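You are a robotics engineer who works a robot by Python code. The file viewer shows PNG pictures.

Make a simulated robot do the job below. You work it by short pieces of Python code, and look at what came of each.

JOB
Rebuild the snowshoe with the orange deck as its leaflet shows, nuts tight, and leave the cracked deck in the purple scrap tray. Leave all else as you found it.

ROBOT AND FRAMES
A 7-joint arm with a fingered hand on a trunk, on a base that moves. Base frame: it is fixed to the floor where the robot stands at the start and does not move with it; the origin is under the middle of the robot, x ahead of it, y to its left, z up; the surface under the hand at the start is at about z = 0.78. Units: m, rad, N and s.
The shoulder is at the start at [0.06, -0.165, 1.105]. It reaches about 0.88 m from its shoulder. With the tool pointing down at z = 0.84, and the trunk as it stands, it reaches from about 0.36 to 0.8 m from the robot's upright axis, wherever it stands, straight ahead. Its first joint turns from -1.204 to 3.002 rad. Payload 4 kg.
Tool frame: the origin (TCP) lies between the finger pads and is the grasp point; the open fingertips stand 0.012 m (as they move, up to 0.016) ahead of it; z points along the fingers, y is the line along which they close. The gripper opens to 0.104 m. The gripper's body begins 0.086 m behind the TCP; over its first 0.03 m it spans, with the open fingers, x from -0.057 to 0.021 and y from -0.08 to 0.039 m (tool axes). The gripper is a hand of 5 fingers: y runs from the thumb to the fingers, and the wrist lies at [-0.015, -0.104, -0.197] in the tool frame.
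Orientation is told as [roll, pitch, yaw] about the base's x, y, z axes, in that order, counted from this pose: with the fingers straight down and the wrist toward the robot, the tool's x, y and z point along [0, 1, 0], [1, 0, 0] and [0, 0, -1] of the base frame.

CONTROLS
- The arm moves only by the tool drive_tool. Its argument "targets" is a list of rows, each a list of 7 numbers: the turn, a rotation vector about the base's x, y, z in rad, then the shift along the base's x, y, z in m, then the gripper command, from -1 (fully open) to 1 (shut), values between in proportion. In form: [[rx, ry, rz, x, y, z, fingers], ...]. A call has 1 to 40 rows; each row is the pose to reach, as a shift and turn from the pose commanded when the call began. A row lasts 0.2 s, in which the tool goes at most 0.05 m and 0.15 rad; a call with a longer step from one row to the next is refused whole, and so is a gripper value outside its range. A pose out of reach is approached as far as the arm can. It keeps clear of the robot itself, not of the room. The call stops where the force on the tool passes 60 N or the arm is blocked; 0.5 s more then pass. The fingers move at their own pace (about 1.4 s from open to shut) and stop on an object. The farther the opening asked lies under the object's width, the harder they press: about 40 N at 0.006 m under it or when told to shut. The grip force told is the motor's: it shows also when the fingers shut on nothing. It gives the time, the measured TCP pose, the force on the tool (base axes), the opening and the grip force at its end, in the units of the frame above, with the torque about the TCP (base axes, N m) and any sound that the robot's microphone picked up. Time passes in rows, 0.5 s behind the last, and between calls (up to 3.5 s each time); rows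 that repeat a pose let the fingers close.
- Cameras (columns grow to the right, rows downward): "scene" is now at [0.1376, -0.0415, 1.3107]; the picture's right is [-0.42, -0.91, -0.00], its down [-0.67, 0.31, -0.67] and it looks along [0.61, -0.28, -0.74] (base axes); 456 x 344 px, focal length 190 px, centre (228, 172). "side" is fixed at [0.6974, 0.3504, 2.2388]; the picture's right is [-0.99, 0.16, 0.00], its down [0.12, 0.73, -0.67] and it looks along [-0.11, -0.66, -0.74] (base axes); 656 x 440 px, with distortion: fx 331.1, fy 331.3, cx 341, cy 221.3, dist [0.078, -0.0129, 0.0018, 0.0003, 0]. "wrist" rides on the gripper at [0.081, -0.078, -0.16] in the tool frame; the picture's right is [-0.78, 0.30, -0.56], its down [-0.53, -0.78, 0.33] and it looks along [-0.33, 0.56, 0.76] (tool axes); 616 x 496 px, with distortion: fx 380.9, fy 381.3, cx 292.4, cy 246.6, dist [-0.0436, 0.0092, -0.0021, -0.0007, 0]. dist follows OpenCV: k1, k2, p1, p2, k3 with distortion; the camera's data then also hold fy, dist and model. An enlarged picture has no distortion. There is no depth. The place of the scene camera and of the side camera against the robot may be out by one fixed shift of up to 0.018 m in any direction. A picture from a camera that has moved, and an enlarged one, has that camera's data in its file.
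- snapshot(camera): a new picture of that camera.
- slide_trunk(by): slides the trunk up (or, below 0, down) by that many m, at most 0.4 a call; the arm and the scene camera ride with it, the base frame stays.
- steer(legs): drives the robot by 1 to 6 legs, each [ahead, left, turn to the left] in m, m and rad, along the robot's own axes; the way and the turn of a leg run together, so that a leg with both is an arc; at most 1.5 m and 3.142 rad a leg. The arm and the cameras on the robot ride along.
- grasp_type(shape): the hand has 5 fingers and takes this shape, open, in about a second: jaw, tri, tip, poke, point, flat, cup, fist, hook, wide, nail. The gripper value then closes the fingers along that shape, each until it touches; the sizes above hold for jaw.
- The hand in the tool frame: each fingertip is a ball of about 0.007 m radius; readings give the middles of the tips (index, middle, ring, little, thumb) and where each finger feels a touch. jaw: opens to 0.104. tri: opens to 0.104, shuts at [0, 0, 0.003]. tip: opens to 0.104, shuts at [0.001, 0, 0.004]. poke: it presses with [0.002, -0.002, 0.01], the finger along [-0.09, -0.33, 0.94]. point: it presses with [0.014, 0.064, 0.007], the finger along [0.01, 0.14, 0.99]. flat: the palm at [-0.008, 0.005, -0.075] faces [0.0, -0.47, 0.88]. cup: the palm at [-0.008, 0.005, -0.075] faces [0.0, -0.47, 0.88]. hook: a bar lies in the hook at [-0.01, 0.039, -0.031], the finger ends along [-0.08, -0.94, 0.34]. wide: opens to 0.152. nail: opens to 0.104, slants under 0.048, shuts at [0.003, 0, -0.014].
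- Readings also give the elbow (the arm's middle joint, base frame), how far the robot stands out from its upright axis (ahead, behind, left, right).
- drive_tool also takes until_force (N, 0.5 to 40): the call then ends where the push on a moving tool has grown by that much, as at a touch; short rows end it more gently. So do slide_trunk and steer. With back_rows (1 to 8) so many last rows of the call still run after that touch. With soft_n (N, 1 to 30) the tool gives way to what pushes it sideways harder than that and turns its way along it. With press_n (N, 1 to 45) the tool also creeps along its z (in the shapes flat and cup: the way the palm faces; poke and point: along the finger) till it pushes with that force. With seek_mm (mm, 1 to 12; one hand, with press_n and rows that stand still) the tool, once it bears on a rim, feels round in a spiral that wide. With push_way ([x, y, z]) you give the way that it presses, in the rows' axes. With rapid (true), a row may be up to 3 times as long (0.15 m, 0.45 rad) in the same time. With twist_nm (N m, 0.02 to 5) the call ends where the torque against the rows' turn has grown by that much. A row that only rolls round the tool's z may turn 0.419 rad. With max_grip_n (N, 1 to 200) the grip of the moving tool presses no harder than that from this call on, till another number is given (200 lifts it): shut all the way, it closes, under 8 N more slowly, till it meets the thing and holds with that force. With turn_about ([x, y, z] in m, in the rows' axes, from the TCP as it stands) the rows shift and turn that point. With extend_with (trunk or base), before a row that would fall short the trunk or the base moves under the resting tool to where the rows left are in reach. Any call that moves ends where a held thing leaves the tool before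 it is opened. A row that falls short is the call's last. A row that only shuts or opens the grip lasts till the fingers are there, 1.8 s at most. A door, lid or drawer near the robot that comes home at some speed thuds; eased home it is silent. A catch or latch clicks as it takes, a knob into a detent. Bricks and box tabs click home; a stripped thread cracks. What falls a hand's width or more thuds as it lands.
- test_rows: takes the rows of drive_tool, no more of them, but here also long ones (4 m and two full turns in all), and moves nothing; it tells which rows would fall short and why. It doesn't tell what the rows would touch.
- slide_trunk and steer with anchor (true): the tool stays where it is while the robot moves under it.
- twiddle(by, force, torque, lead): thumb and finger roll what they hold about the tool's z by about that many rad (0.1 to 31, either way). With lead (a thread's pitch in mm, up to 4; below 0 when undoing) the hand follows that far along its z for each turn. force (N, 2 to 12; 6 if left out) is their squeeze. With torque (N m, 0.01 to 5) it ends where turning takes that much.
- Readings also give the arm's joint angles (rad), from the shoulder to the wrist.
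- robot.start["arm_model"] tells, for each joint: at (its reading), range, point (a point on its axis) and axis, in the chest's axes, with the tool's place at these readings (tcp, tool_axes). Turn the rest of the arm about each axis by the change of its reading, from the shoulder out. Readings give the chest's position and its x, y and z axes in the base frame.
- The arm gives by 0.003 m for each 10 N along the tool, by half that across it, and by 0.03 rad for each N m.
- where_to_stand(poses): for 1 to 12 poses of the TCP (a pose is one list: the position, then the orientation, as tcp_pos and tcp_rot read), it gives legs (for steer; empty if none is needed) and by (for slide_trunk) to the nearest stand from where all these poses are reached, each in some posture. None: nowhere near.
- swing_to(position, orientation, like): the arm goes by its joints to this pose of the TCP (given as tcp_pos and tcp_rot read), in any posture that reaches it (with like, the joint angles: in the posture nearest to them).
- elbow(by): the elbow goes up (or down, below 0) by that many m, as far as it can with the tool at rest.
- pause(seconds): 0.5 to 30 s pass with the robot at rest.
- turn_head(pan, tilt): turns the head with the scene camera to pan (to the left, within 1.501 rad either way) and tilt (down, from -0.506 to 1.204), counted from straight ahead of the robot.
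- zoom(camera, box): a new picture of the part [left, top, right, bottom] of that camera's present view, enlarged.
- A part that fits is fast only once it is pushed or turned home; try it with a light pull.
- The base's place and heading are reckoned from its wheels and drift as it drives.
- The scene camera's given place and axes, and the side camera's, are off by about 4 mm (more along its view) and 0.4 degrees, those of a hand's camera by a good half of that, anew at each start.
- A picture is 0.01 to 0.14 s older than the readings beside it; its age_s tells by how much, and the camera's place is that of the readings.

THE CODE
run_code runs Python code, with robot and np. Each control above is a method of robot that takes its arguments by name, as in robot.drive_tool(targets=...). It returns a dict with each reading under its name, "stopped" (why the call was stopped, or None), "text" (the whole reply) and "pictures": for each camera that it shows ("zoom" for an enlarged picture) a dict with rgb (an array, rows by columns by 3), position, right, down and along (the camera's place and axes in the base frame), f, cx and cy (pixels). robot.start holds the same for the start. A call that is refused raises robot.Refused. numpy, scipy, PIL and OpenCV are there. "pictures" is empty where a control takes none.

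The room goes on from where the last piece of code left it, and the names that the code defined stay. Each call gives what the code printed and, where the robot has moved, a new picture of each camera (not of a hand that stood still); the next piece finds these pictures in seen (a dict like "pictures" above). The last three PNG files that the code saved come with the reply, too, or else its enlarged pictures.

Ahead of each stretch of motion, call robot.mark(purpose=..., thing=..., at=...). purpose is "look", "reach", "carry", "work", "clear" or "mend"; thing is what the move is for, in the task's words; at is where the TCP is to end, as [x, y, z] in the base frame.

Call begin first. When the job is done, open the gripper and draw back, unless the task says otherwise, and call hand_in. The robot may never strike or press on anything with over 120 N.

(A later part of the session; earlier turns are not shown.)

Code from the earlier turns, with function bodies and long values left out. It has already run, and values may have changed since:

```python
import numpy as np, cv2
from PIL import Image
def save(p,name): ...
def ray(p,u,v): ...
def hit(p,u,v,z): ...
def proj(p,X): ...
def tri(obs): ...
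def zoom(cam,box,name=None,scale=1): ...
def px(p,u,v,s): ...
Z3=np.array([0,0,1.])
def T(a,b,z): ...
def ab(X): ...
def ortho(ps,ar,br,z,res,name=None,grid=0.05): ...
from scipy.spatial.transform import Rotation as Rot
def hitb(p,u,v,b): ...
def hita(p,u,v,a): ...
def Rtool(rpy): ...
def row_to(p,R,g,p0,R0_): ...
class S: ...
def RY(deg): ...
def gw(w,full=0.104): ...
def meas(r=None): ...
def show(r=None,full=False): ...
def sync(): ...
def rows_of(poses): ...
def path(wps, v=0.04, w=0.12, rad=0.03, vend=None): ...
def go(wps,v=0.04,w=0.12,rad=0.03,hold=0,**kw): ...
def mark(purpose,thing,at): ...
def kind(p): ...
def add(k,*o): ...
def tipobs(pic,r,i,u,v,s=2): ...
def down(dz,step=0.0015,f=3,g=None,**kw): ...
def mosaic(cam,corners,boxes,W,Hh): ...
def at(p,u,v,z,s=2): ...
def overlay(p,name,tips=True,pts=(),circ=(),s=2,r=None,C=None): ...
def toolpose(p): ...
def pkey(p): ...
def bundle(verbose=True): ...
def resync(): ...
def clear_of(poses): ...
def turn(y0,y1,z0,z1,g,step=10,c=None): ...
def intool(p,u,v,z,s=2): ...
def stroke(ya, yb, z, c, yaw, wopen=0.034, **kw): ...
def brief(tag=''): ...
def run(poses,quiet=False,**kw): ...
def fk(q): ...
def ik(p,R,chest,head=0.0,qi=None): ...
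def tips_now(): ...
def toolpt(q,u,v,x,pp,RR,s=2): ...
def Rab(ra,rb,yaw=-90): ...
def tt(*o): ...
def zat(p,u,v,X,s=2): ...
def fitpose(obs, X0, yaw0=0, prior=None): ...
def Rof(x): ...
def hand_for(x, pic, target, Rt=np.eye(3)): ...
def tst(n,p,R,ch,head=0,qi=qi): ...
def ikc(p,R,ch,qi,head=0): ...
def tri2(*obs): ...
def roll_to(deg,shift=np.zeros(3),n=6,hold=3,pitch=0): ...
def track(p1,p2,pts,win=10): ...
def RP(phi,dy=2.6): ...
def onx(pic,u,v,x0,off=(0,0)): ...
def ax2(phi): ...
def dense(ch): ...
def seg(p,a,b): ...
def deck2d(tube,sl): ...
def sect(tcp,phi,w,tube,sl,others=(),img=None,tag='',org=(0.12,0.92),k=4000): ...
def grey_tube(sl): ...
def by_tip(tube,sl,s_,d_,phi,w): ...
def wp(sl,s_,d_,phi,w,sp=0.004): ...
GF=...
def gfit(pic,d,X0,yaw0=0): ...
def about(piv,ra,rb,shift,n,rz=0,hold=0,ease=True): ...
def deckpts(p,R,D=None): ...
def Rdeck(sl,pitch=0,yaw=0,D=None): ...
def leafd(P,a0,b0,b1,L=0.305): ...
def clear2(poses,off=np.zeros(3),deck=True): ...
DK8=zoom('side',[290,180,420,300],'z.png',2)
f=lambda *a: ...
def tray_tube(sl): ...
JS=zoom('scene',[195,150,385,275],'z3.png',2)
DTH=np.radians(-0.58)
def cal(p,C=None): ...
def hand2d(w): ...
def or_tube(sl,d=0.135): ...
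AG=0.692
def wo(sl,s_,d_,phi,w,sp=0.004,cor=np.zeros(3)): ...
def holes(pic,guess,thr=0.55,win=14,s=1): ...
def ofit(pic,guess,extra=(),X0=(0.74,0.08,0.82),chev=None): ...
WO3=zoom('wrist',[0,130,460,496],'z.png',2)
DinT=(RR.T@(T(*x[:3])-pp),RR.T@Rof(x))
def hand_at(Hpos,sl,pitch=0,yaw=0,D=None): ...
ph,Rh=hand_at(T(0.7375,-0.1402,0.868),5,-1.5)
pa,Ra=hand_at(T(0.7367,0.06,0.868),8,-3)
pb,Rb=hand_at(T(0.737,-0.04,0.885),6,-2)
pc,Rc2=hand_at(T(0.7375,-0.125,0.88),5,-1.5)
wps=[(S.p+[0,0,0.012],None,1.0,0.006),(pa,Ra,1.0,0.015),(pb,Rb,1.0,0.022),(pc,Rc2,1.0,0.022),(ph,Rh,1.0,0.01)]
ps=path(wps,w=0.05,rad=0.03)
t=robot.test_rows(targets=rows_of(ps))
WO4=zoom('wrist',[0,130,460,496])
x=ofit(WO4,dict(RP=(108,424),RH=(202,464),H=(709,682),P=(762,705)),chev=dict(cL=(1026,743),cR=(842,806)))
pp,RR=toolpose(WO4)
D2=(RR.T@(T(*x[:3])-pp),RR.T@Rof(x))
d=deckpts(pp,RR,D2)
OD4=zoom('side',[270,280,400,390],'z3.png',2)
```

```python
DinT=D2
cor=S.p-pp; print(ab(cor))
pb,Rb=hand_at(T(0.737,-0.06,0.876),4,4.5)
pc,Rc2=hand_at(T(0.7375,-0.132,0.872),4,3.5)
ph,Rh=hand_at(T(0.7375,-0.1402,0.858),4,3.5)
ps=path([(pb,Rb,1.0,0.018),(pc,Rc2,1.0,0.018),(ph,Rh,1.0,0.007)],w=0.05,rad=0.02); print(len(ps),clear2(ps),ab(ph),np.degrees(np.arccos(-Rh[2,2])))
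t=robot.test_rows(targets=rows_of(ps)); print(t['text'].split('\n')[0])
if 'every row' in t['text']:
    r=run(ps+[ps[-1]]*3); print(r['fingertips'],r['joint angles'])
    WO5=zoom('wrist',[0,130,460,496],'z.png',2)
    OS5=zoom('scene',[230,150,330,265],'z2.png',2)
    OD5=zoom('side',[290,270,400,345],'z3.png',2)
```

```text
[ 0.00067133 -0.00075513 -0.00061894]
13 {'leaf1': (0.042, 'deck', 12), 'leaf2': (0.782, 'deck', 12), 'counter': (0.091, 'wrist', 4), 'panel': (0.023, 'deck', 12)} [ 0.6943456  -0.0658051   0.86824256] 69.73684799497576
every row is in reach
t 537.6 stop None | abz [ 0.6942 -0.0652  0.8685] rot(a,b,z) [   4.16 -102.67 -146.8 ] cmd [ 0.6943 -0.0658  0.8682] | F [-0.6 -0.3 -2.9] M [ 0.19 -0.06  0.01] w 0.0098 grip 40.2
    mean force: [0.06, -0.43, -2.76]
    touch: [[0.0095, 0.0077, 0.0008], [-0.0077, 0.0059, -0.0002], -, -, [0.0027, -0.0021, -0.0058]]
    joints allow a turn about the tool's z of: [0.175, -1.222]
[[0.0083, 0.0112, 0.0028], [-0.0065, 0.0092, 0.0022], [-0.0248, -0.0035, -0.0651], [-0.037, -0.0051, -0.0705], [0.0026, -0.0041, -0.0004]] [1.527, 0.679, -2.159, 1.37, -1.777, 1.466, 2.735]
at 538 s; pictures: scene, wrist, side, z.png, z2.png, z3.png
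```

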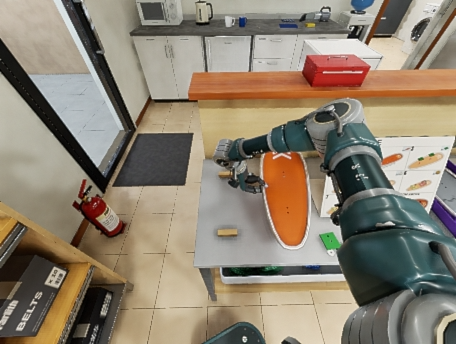

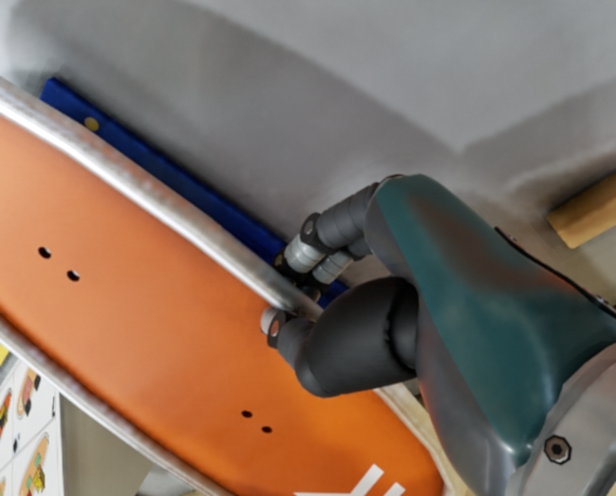

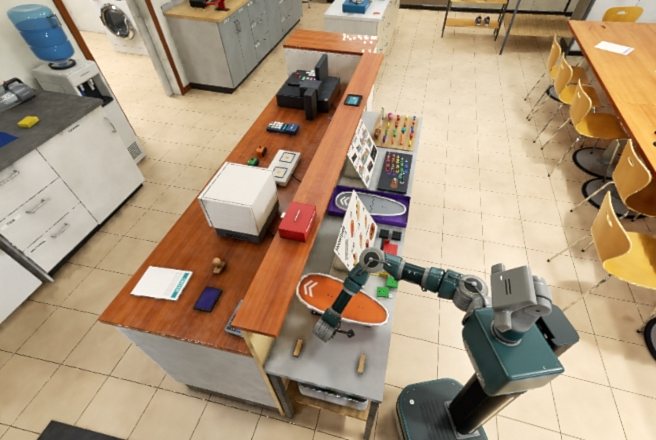

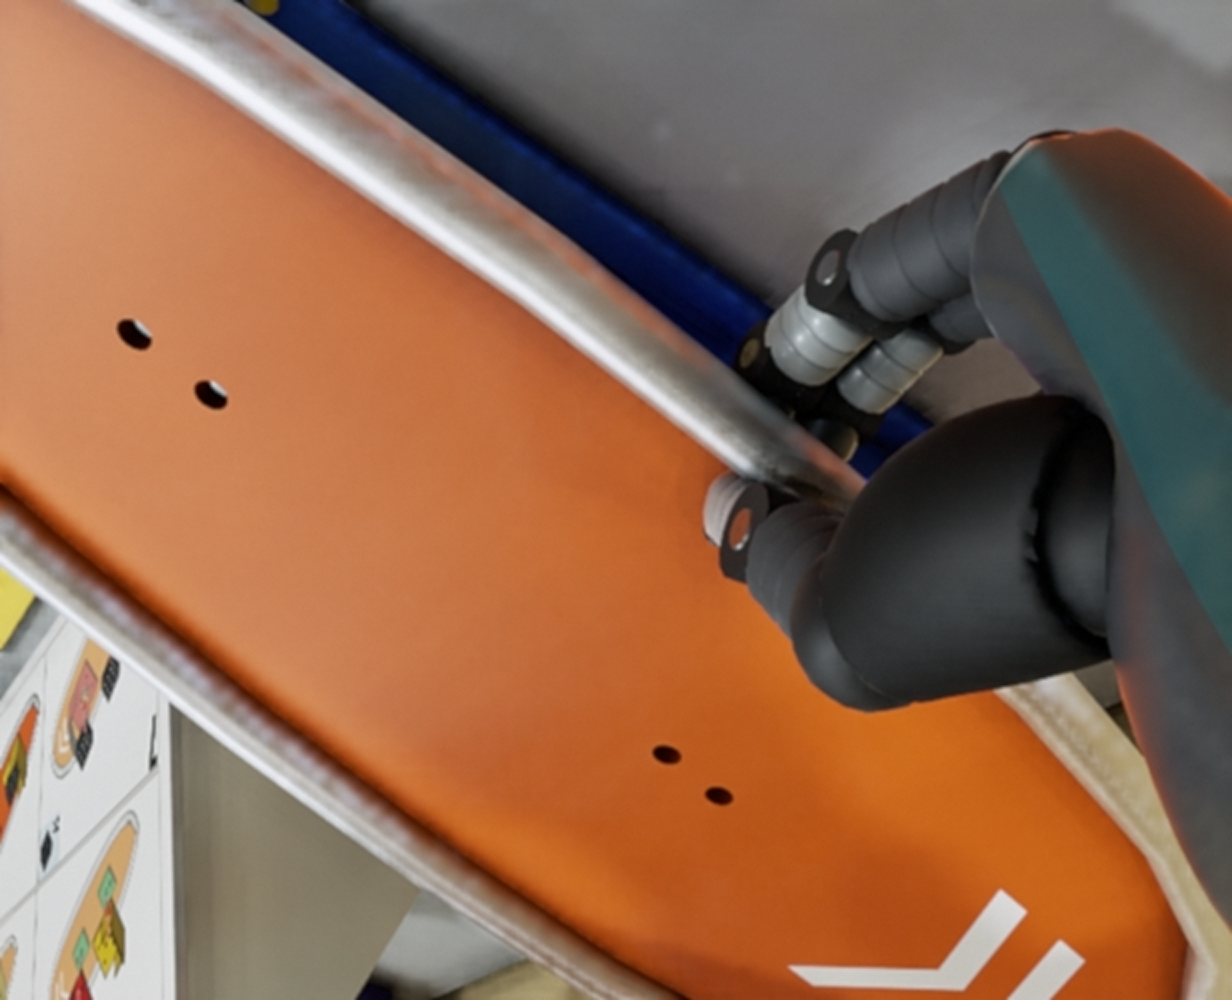

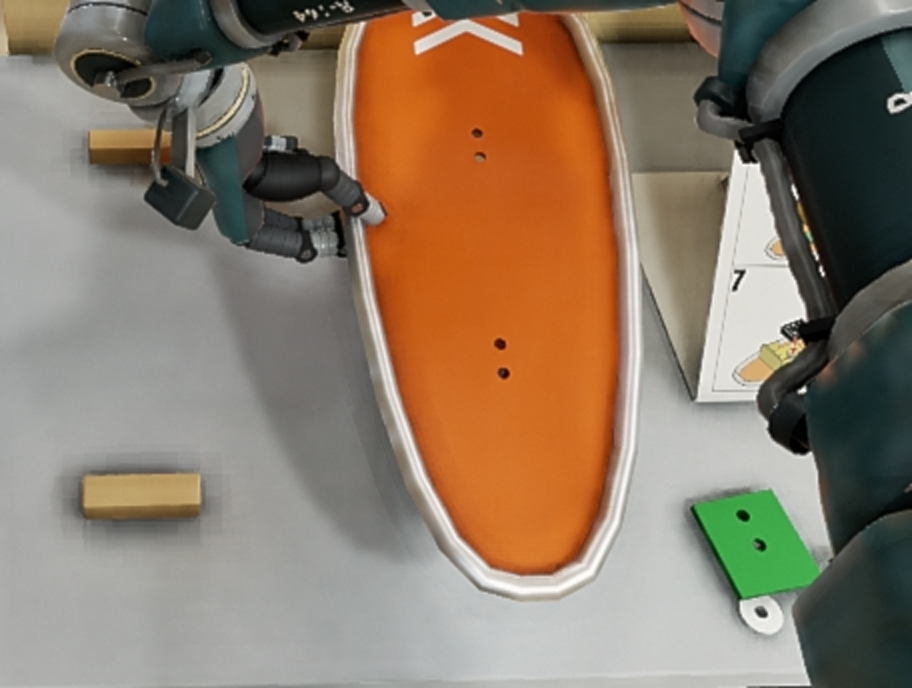

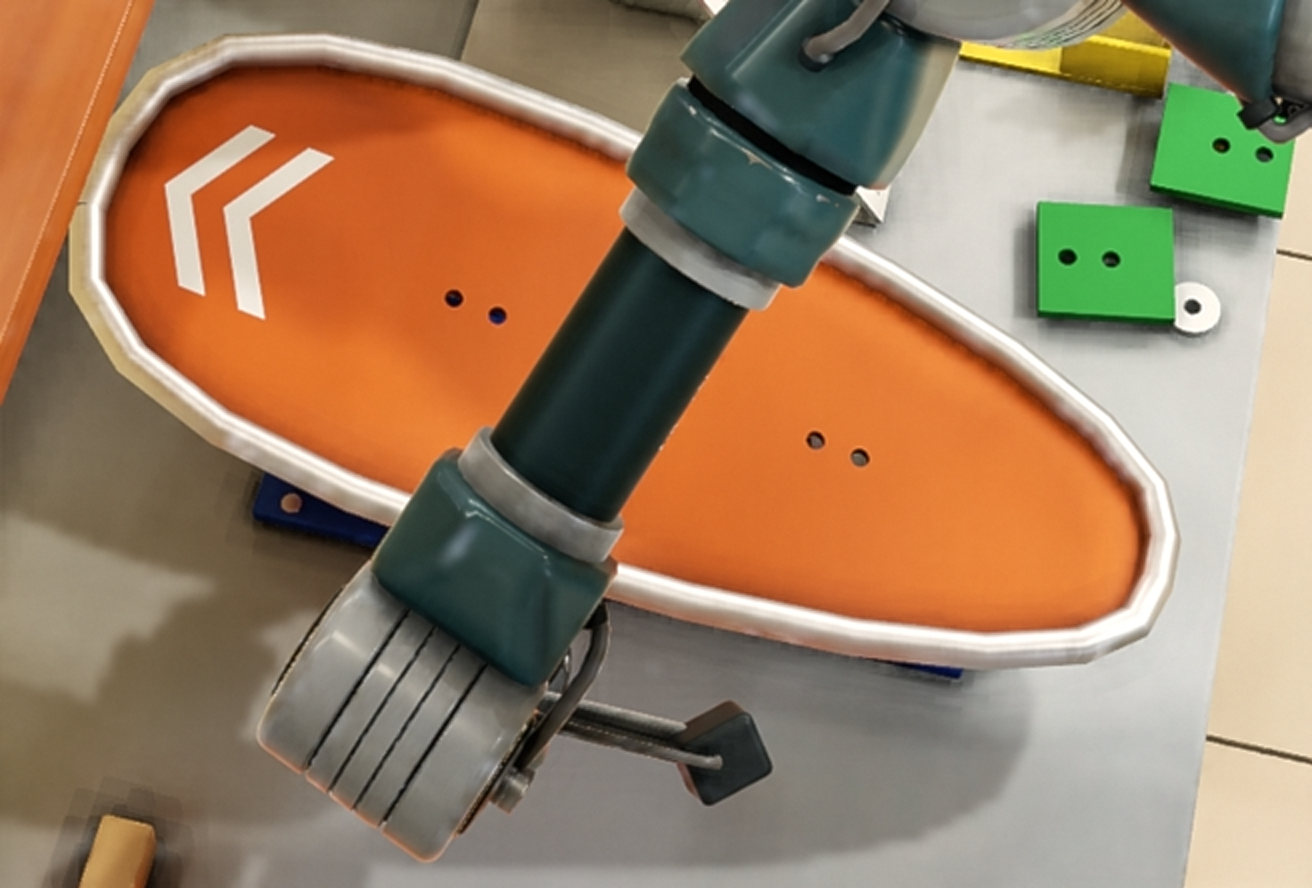

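```python
WO5b=zoom('wrist',[0,130,460,496])
G5=dict(RP=(134,334),RH=(211,394),H=(666,754),P=(719,796))
x=ofit(WO5,G5,chev=dict(cL=(1001,889),cR=(788,965)))
x=ofit(WO5b,G5,chev=dict(cL=(1001,889),cR=(788,965)))
x2=fitpose([(OD5,u,v,2,GF[k]) for k,(u,v) in dict(P=(454,298),H=(498,315),RH=(815,440),RP=(860,457),cL=(265,320),cR=(333,158)).items()]+[(OS5,u,v,2,GF[k]) for k,(u,v) in dict(P=(477,133),H=(480,157),RH=(500,344),RP=(503,373)).items()],[0.74,-0.14,0.86])
r=robot.pause(seconds=1.5); S.r=r; show()
WO6=zoom('wrist',[0,130,460,496],'z.png',2)
x=ofit(WO6,G5)
```

```text
origin [ 0.729  -0.1408  0.8804] tilt a,b / yaw [ -3.64 -10.14  -4.43] rms mm 0.091
tube [ 0.6907 -0.0524  0.8699] in tool [ 0.0032  0.0032 -0.0123] normal in tool [ 0.146 -0.902 -0.405] tcp [ 0.6944 -0.065   0.8688]
origin [ 0.729  -0.1409  0.8804] tilt a,b / yaw [ -3.64 -10.15  -4.42] rms mm 0.087
tube [ 0.6907 -0.0525  0.8699] in tool [ 0.0032  0.0032 -0.0123] normal in tool [ 0.146 -0.902 -0.405] tcp [ 0.6944 -0.065   0.8688]
origin [ 0.7297 -0.1415  0.8813] tilt a,b / yaw [-3.56 -9.93 -5.05] rms mm 0.203
t 539.1 stop None | abz [ 0.6942 -0.0652  0.8686] rot(a,b,z) [   4.16 -102.67 -146.8 ] cmd [ 0.6943 -0.0658  0.8682] | F [ 0.3  0.7 -2.9] M [ 0.23 -0.01 -0.02] w 0.0094 grip 40.0
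    mean force: [-0.08, 0.28, -2.86]
    touch: [[0.0089, 0.0079, 0.0007], [-0.0073, 0.0059, 0.0004], -, -, [0.0031, -0.002, -0.0061]]
origin [ 0.7286 -0.1416  0.8794] tilt a,b / yaw [-205.15  -40.28   29.85] rms mm 0.03
tube [ 0.6704 -0.213   0.9097] in tool [ 0.0285 -0.0898  0.1235] normal in tool [-0.051  0.657  0.752] tcp [ 0.6944 -0.0651  0.8688]
at 539 s; pictures: scene, wrist, side, z.png
```

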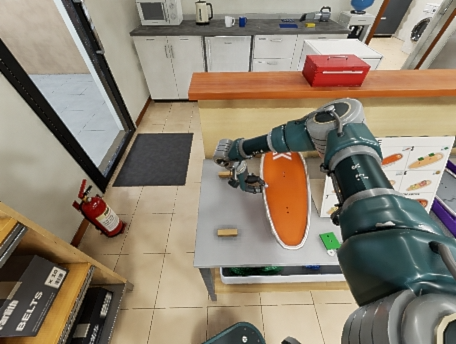

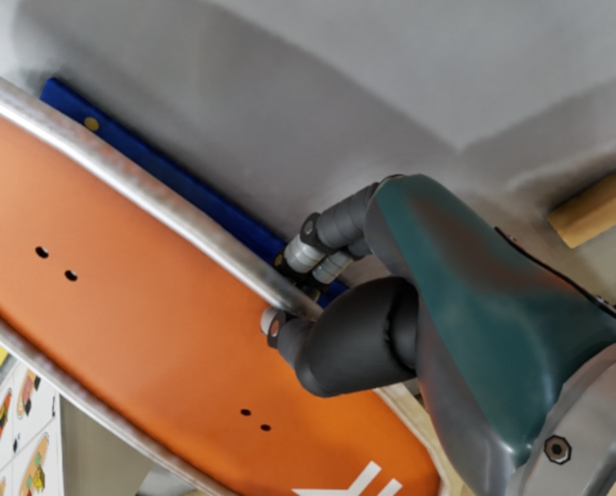

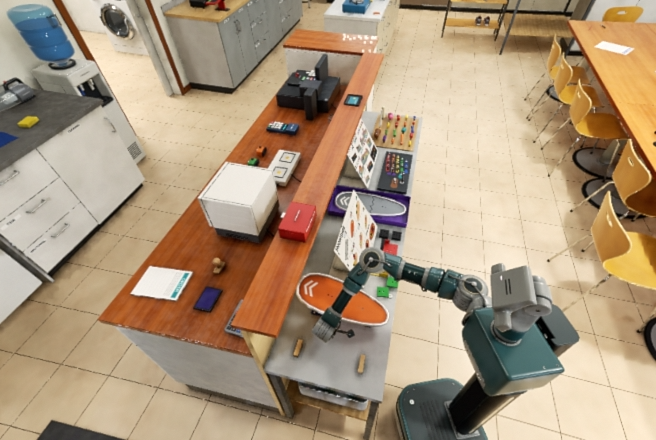

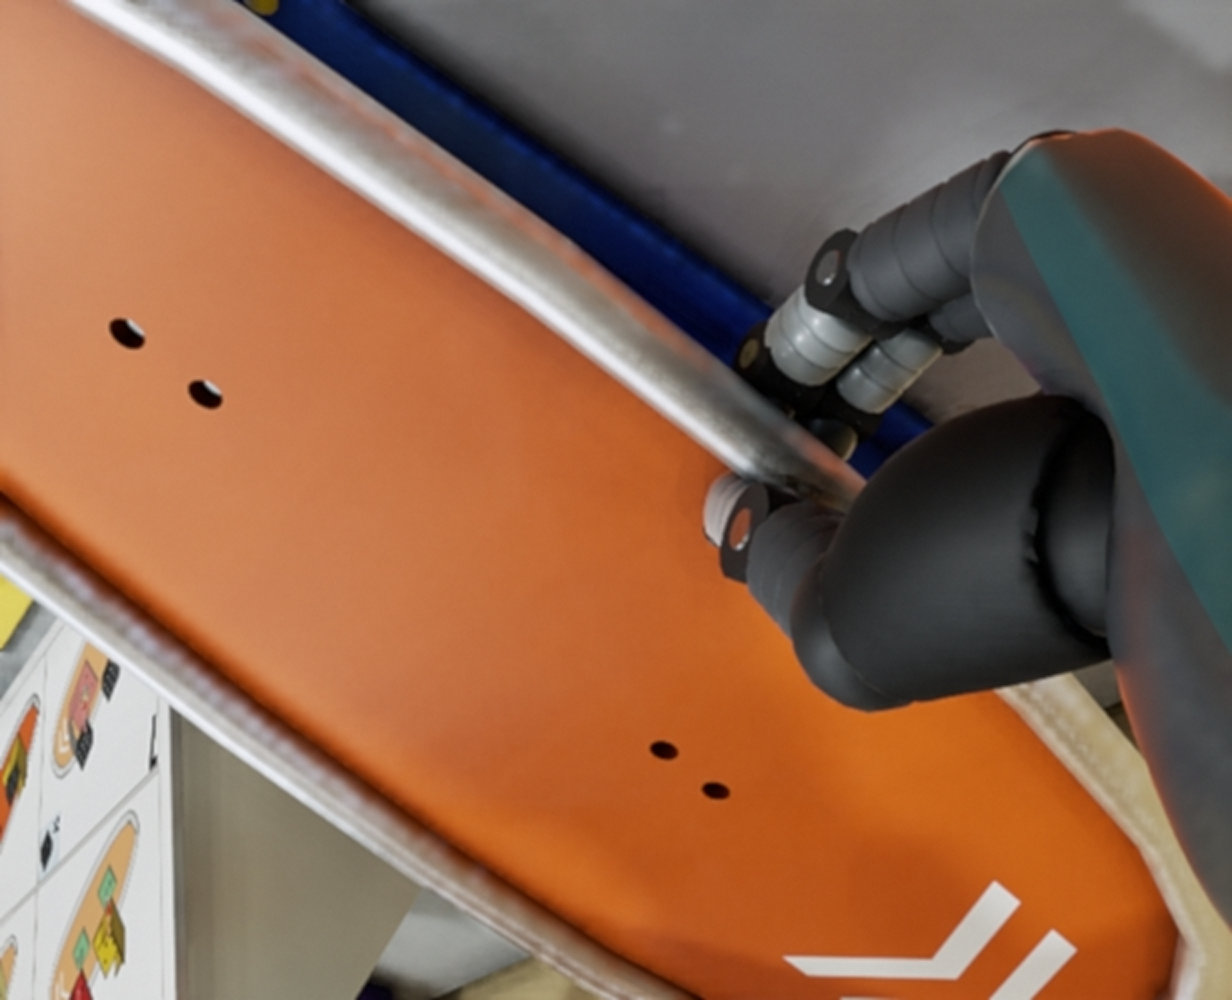

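```python
G6=dict(RP=(127,333),RH=(205,394),H=(664,750),P=(715,791))
x=ofit(WO6,G6,chev=dict(cL=(994,881),cR=(782,955)),X0=(0.73,-0.14,0.88))
pp,RR=toolpose(WO6); DinT=(RR.T@(T(*x[:3])-pp),RR.T@Rof(x))
RS=T(0.6074,-0.1403,0.8385); FS=T(0.7374,-0.1403,0.8385)
def hand_for_hole(key,pos,sl,pitch,yaw=0):
    R=Rdeck(sl,pitch,yaw); return pos-R@(DinT[0]+DinT[1]@T(*(GF[key]+[0,0,-0.005]))),R
ph,Rh=hand_for_hole('RH',RS+[0,0,0.006],3,-5.5)
print(ab(S.p),ab(ph),np.degrees(ab(Rot.from_matrix(Rh@S.R.T).as_rotvec())))
mark('carry','orange deck',ph+[0,0,-0.03])
ps=path([(ph+[0,0,0.004],Rh,1.0,0.004),(ph,Rh,1.0,0.003)],w=0.025,rad=0.002); print(len(ps))
r=run(ps+[ps[-1]]*3); print(r['fingertips'])
WO7=zoom('wrist',[0,130,460,496],'z.png',2)
OS7=zoom('scene',[255,165,315,235],'z2.png',2)
OD7=zoom('side',[290,270,400,345],'z3.png',2)
```

```text
origin [ 0.7284 -0.1416  0.8795] tilt a,b / yaw [-3.46 -9.07 -5.22] rms mm 0.118
tube [ 0.6912 -0.0527  0.8701] in tool [ 0.0027  0.003  -0.0122] normal in tool [ 0.128 -0.906 -0.403] tcp [ 0.6944 -0.0651  0.8688]
[ 0.6943456  -0.0658051   0.86824256] [ 0.69445401 -0.06721699  0.86120726] [5.62490542 3.62991931 5.73660316]
9
t 541.6 stop None | abz [ 0.6942 -0.0676  0.8623] rot(a,b,z) [   4.56  -91.62 -146.07] cmd [ 0.6945 -0.0672  0.8612] | F [ 0.1  1.2 -3.9] M [ 0.19 -0.03  0.01] w 0.0095 grip 40.1
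    mean force: [-0.21, 0.29, -3.08]
    touch: [[0.0091, 0.0068, 0.0007], [-0.0073, 0.0053, -0.0001], -, -, [0.0017, -0.003, -0.006]]
    joints allow a turn about the tool's z of: [0.349, -1.396]
[[0.0092, 0.0104, 0.0022], [-0.0066, 0.0096, 0.0017], [-0.0248, -0.0035, -0.0651], [-0.037, -0.0051, -0.0705], [0.0028, -0.0034, -0.001]]
at 542 s; pictures: scene, wrist, side, z.png, z2.png, z3.png
```

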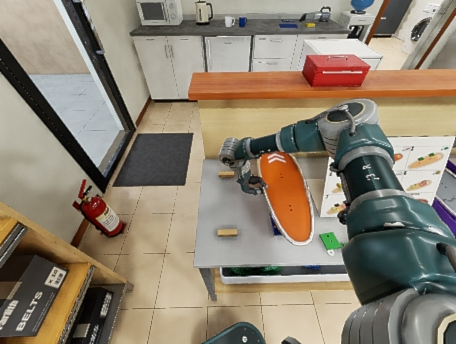

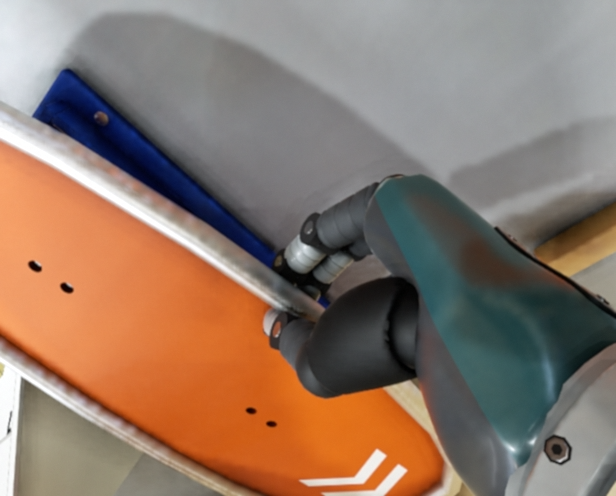

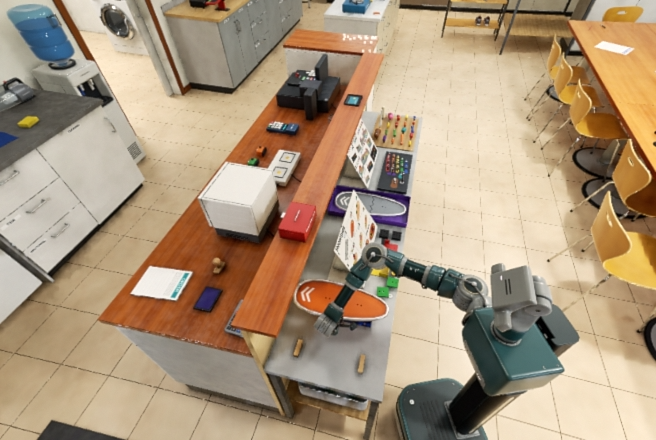

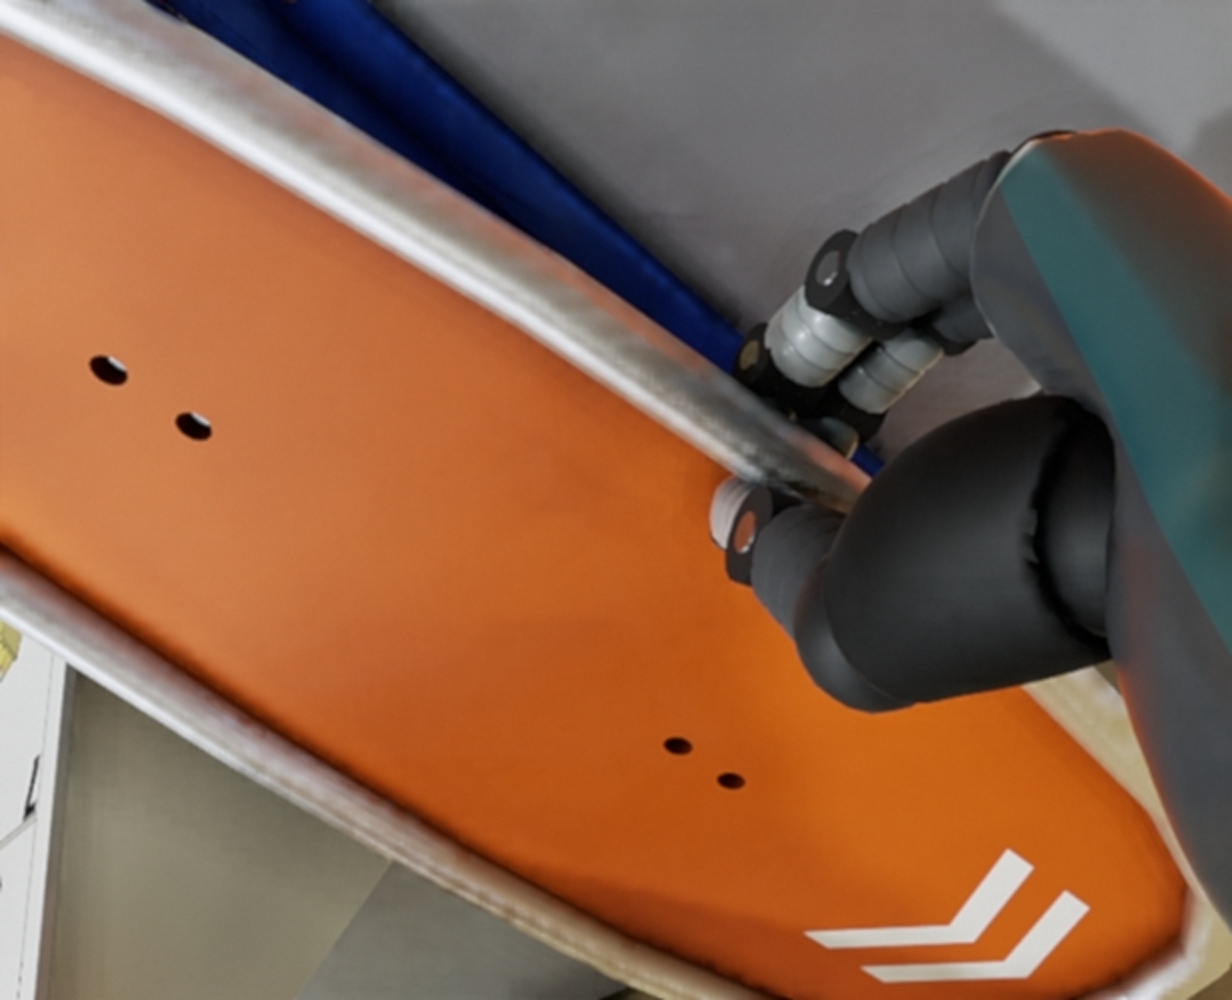

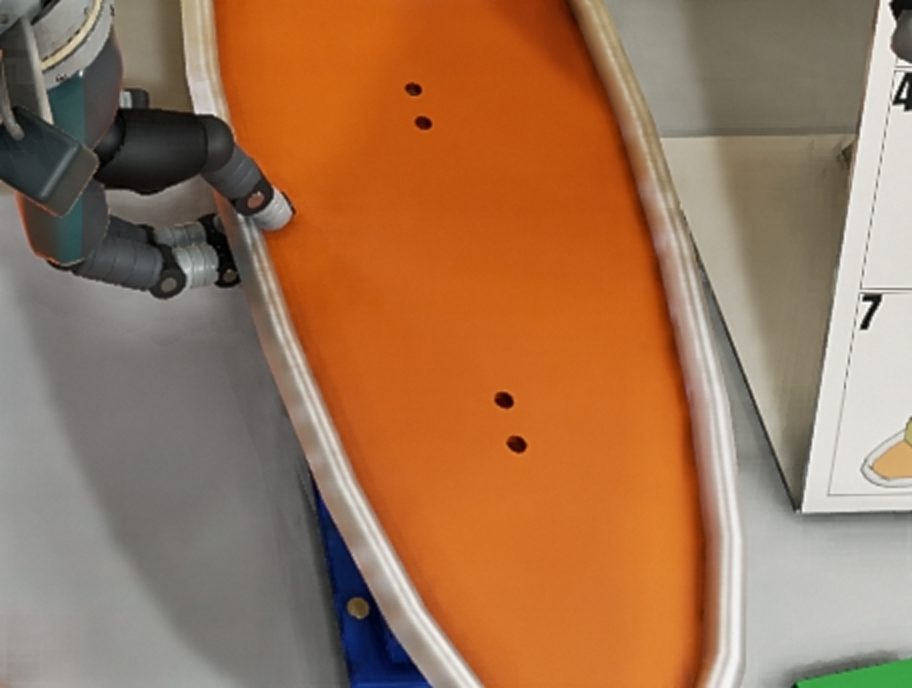

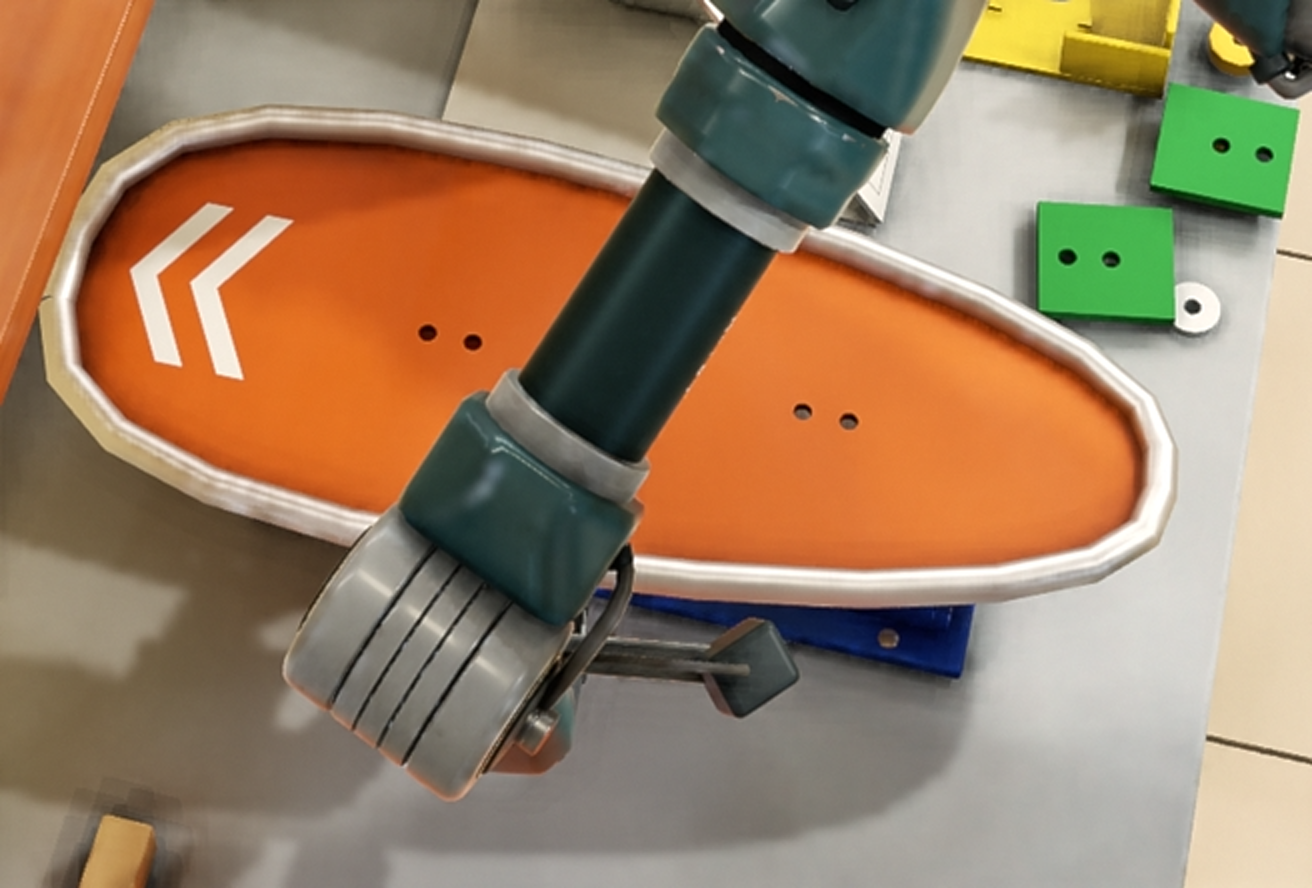

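```python
def autofit(name=None,chev=True,verbose=True):
    """fit the held deck from the wrist camera; holes are found near their last place in the hand, chevron corners by tracking"""
    global DinT,LASTP,LASTC
    pic=zoom('wrist',[0,130,460,496],name,2)
    g=pic['rgb'].astype(float)
    # dark blobs surrounded by orange
    org=((g[...,0]>g[...,2]*1.35)&(g[...,0]>110)).astype(np.uint8)
    n,l,st_,c=cv2.connectedComponentsWithStats(1-org,connectivity=4)
    cand=[(c[i],st_[i,4]) for i in range(1,n) if 25<st_[i,4]<420 and st_[i,2]<30 and st_[i,3]<26]
    pp,RR=toolpose(pic)
    pred={k:proj(cal(pic),pp+RR@(DinT[0]+DinT[1]@T(*GF[k])))[0] for k in('RP','RH','H','P','cL','cR')}
    return pic,cand,pred
WO7=zoom('wrist',[0,130,460,496])
G7=dict(RP=(109,370),RH=(193,426),H=(678,745),P=(731,781))
x=ofit(WO7,G7,chev=dict(cL=(1009,849),cR=(804,933)),X0=(0.73,-0.14,0.86))
x2=fitpose([(OD7,u,v,2,GF[k]) for k,(u,v) in dict(P=(428,332),H=(473,342),RH=(802,411),RP=(849,421),cL=(243,380),cR=(294,219)).items()]+[(OS7,u,v,2,GF[k]) for k,(u,v) in dict(P=(413,89),H=(423,122),RH=(504,400),RP=(516,444)).items()],[0.74,-0.14,0.86])
for k in ('H','RH'): print(k,np.round(ab(T(*x[:3])+Rof(x)@T(*(GF[k]+[0,0,-0.005]))),4),np.round(ab(T(*x2[:3])+Rof(x2)@T(*(GF[k]+[0,0,-0.005]))),4))
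```

```text
origin [ 0.7368 -0.133   0.8577] tilt a,b / yaw [ 1.91 -2.07  1.97] rms mm 0.044
tube [ 0.688  -0.0494  0.8608] in tool [ 0.0024  0.009  -0.0159] normal in tool [ 0.067 -0.909 -0.412] tcp [ 0.693  -0.0671  0.8618]
origin [ 0.7393 -0.1386  0.8621] tilt a,b / yaw [ 0.92 -1.84  1.32] rms mm 0.201
H [ 0.737  -0.1329  0.8527] [ 0.7394 -0.1385  0.8571]
RH [ 0.6072 -0.1373  0.8479] [ 0.6095 -0.1415  0.8529]
at 542 s; pictures: 567_zoom.png
```

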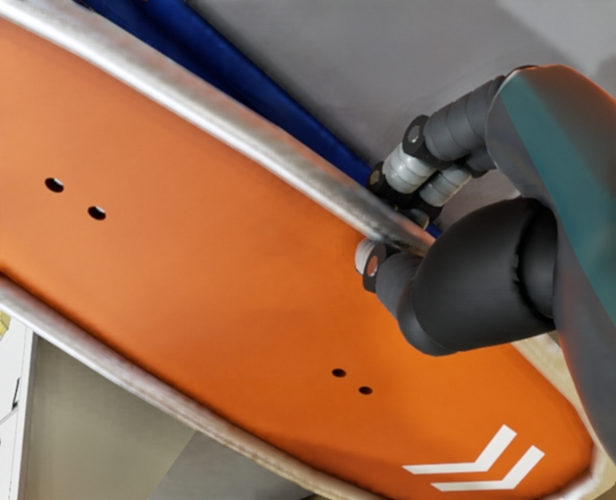

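```python
def crop(pic,u,v,half=24,k=8,s=2):
    u,v=(u+.5)/s-.5,(v+.5)/s-.5; M=np.float32([[k,0,-(u-half)*k],[0,k,-(v-half)*k]])
    im=cv2.warpAffine(pic['rgb'],M,(2*half*k,2*half*k),flags=cv2.INTER_CUBIC).copy(); c=half*k
    cv2.drawMarker(im,(c,c),(0,255,0),cv2.MARKER_CROSS,16,1); return im
WJ=zoom('wrist',[20,50,160,160],'z2.png',2)
ims=[crop(OD4,617,177),crop(DK8,831,253),crop(DK8,888,383),crop(OD7,888,638),crop(JS,443,329),crop(JS,381,414),crop(OS7,358,608),crop(OS7,798,511),crop(JS,595,367)]
Image.fromarray(np.vstack([np.hstack(ims[:3]),np.hstack(ims[3:6]),np.hstack(ims[6:])])).save('z.png')
```

```text
at 542 s; pictures: z2.png, z.png
```

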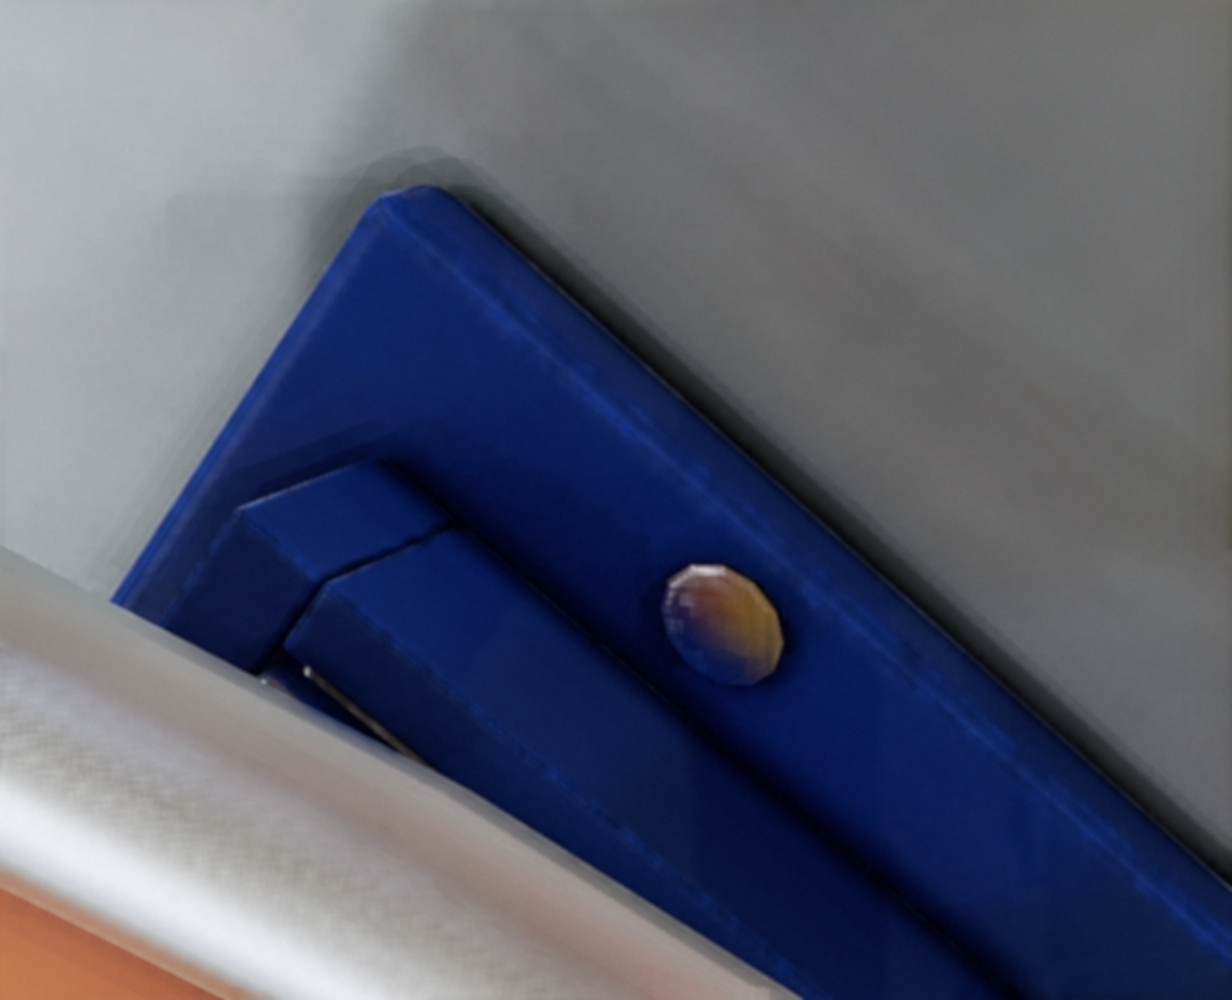

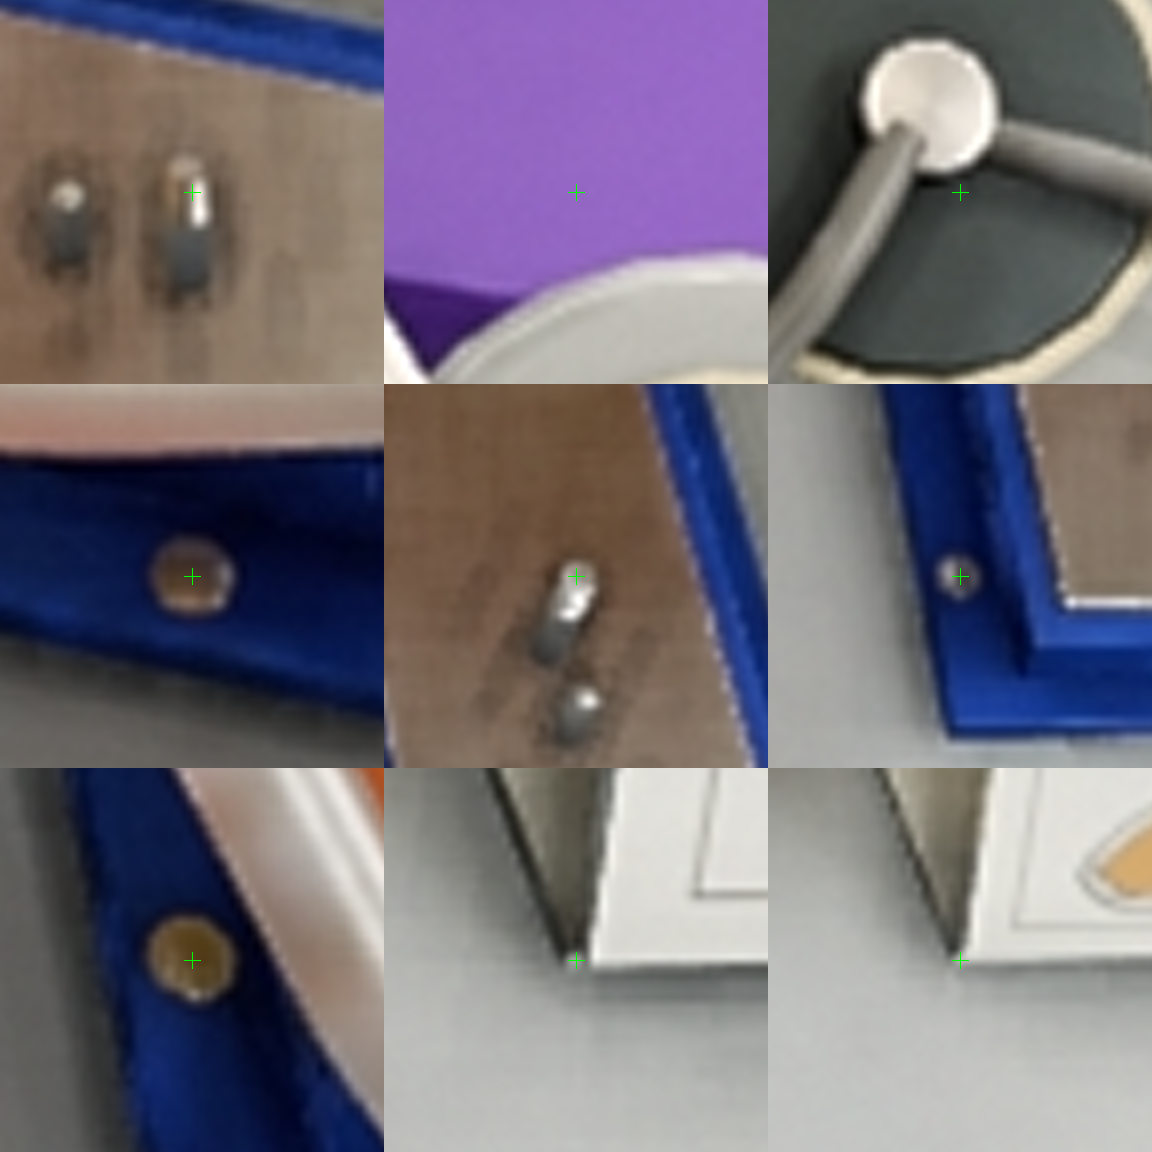

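```python
print('side front tip',f(OD4,615.3,172.8,0.8385),'pin',f(OD4,586,177.5,0.8227),'scene rear tip',f(JS,443,329,0.8385),'pin',f(JS,446,360,0.8227))
for z in (0.788,0.790): print(z,'screw side',f(OD7,888,638,z),'scene',f(OS7,358,608,z),'JS',f(JS,380.5,414,z),'wrist',f(WJ,722,625,z))
print('leaf',f(OS7,798,511,0.7835),f(JS,595,367,0.7835))
def off_cam(pic,d):
    q=dict(pic); dd=T(*d)
    if kind(pic)=='side': dd=Rot.from_rotvec([0,0,-DTH]).apply(dd)
    q['position']=np.array(pic['position'])+dd; return q
def ell(pic,u,v,win=11):
    u,v=int(round((u+.5)/2-.5)),int(round((v+.5)/2-.5)); sub=pic['rgb'][v-win:v+win+1,u-win:u+win+1].astype(float)
    med=np.median(sub.reshape(-1,3),axis=0); w=(sub[...,0]-sub[...,2])/(med[0]-med[2]); m=np.clip((0.85-w)/0.6,0,1)
    n,l=cv2.connectedComponents((m>0.15).astype(np.uint8)); k=l[win,win] or 1; m=m*(l==k)
    yy,xx=np.mgrid[-win:win+1,-win:win+1]; return (u+(m*xx).sum()/m.sum(),v+(m*yy).sum()/m.sum())
def hobs(pic,G,win=11): return [(pic,*ell(pic,u,v,win),1,GF[k]) for k,(u,v) in G.items()]
ow=hobs(WO7,G7,13); cw=[(WO7,1009,849,2,GF['cL']),(WO7,804,933,2,GF['cR'])]
od=hobs(OD7,dict(P=(428,332),H=(473,342),RH=(802,411),RP=(849,421)),8); os_=hobs(OS7,dict(P=(413,89),H=(423,122),RH=(504,400),RP=(516,444)),8)
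for nm,o in dict(w=ow+cw,wd=ow+cw+od,ws=ow+cw+os_,all=ow+cw+od+os_).items():
    print(nm); x=fitpose(o,[0.737,-0.137,0.86]); print('   ',[np.round(ab(T(*x[:3])+Rof(x)@T(*(GF[k]+[0,0,-0.005]))),4) for k in('H','RH')])
```

```text
side front tip [ 0.7377 -0.1394  0.8385] pin [ 0.7559 -0.1411  0.8227] scene rear tip [ 0.6081 -0.14    0.8385] pin [ 0.5904 -0.1418  0.8227]
0.788 screw side [ 0.5628 -0.0911  0.788 ] scene [ 0.5639 -0.093   0.788 ] JS [ 0.5643 -0.0927  0.788 ] wrist [ 0.5611 -0.0845  0.788 ]
0.79 screw side [ 0.5627 -0.0901  0.79  ] scene [ 0.5629 -0.0925  0.79  ] JS [ 0.5633 -0.0922  0.79  ] wrist [ 0.5615 -0.0833  0.79  ]
leaf [ 0.6027 -0.2743  0.7835] [ 0.6028 -0.2743  0.7835]
w
origin [ 0.7368 -0.1332  0.8575] tilt a,b / yaw [ 1.95 -2.23  2.03] rms mm 0.037
    [array([ 0.737 , -0.133 ,  0.8525]), array([ 0.6072, -0.1375,  0.8473])]
wd
origin [ 0.7387 -0.138   0.855 ] tilt a,b / yaw [ 2.65 -3.32  3.43] rms mm 0.753
    [array([ 0.739 , -0.1378,  0.85  ]), array([ 0.6095, -0.1454,  0.8421])]
ws
origin [ 0.7401 -0.1376  0.856 ] tilt a,b / yaw [ 1.96 -1.91  2.25] rms mm 1.058
    [array([ 0.7403, -0.1374,  0.851 ]), array([ 0.6104, -0.1425,  0.8465])]
all
origin [ 0.7401 -0.1384  0.856 ] tilt a,b / yaw [ 2.03 -1.97  2.19] rms mm 0.972
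    [array([ 0.7403, -0.1382,  0.851 ]), array([ 0.6105, -0.1431,  0.8464])]
at 542 s; pictures: none, as the robot has not moved
```

```python
def kind(p):
    z=p['position'][2]
    return 'side' if z>2 else ('scene' if (z>1.28 and abs(p['right'][2])<0.05) else 'wrist')
print(kind(WO7),kind(OS7),OS7['position'],'screw wrist',f(WJ,722,625,0.789))
for nm,o in dict(w=ow+cw,wd=ow+cw+od,ws=ow+cw+os_,all=ow+cw+od+os_).items():
    print(nm); x=fitpose(o,[0.737,-0.137,0.86]); print('   ',[np.round(ab(T(*x[:3])+Rof(x)@T(*(GF[k]+[0,0,-0.005]))),4) for k in('H','RH')])
pp,RR=toolpose(WO7); DinT=(RR.T@(T(*x[:3])-pp),RR.T@Rof(x)); print(ab(pp),ab(S.p),RR.T@(T(*x[:3])+Rof(x)@T(AG-0.7378,0.0854,0.002)-pp))
```

```text
wrist scene [ 0.256  -0.0242  1.4476] screw wrist [ 0.5616 -0.0921  0.789 ]
w
origin [ 0.7379 -0.1389  0.8607] tilt a,b / yaw [ 1.92 -2.25  2.27] rms mm 0.092
    [array([ 0.7381, -0.1387,  0.8557]), array([ 0.6083, -0.1437,  0.8504])]
wd
origin [ 0.7381 -0.1386  0.8609] tilt a,b / yaw [ 1.7  -1.94  1.84] rms mm 0.308
    [array([ 0.7382, -0.1384,  0.8559]), array([ 0.6084, -0.1425,  0.8514])]
ws
origin [ 0.7381 -0.1385  0.861 ] tilt a,b / yaw [ 1.65 -1.8   1.74] rms mm 0.411
    [array([ 0.7383, -0.1384,  0.856 ]), array([ 0.6084, -0.1423,  0.8518])]
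all
origin [ 0.7383 -0.1385  0.861 ] tilt a,b / yaw [ 1.58 -1.72  1.61] rms mm 0.399
    [array([ 0.7384, -0.1384,  0.856 ]), array([ 0.6085, -0.142 ,  0.852 ])]
[ 0.69304902 -0.06707958  0.86180813] [ 0.69445401 -0.06721699  0.86120726] [ 0.00129828  0.00378356 -0.01248073]
at 542 s; pictures: none, as the robot has not moved
```

```python
x=fitpose(ow+cw+od,[0.737,-0.137,0.86]); DinT=(RR.T@(T(*x[:3])-pp),RR.T@Rof(x))
def rocked(D,nx):
    piv=np.array([0.001,0.004,0]); best=min(np.linspace(-0.3,0.3,601),key=lambda d:abs((Rot.from_rotvec([0,0,d]).as_matrix()@D[1]@Z3)[0]-nx))
    Rr=Rot.from_rotvec([0,0,best]).as_matrix(); return (piv+Rr@(D[0]-piv),Rr@D[1])
print(DinT[1]@Z3); DinT=rocked(DinT,0.03)
cor=(S.p-pp); print(ab(cor))
ph,Rh=hand_for_hole('H',FS+T(0.0003,0,-0.003),3,0); ph=ph+cor
print(ab(S.p),ab(ph),np.degrees(ab(Rot.from_matrix(Rh@S.R.T).as_rotvec())))
mark('work','orange deck',ph+[0,0,-0.025])
ps=path([(ph+[0,0,0.012],Rh,1.0,0.004),(ph,Rh,1.0,0.002)],w=0.02,rad=0.002); print(len(ps))
r=run(ps+[ps[-1]]*3,until_force=2.5); print(r['fingertips'])
WO8=zoom('wrist',[0,130,460,496],'z.png',2)
OS8=zoom('scene',[255,165,315,235],'z2.png',2)
OD8=zoom('side',[290,270,400,345],'z3.png',2)
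```

```text
origin [ 0.7381 -0.1386  0.8609] tilt a,b / yaw [ 1.7  -1.94  1.84] rms mm 0.308
[ 0.06456202 -0.90773613 -0.41454416]
[ 0.00140498 -0.00013741 -0.00060087]
[ 0.69445401 -0.06721699  0.86120726] [ 0.69628264 -0.06794788  0.84407941] [ 1.29597238  0.10595182 -2.59974275]
10
t 544.4 stop None | abz [ 0.6968 -0.0686  0.8453] rot(a,b,z) [   2.31  -90.82 -148.95] cmd [ 0.6963 -0.0679  0.8441] | F [ 0.2  0.4 -1.8] M [ 0.16  0.03 -0.01] w 0.0094 grip 40.3
    mean force: [-0.47, 0.46, -2.06]
    touch: [[0.0088, 0.0067, 0.0013], [-0.0101, 0.005, 0.0], -, -, [0.0015, -0.0008, -0.0056]]
    joints allow a turn about the tool's z of: [0.349, -1.222]
[[0.0094, 0.0097, 0.002], [-0.0083, 0.0099, 0.0018], [-0.0248, -0.0035, -0.0651], [-0.037, -0.0051, -0.0705], [0.0008, -0.003, -0.0013]]
at 544 s; pictures: scene, wrist, side, z.png, z2.png, z3.png
```

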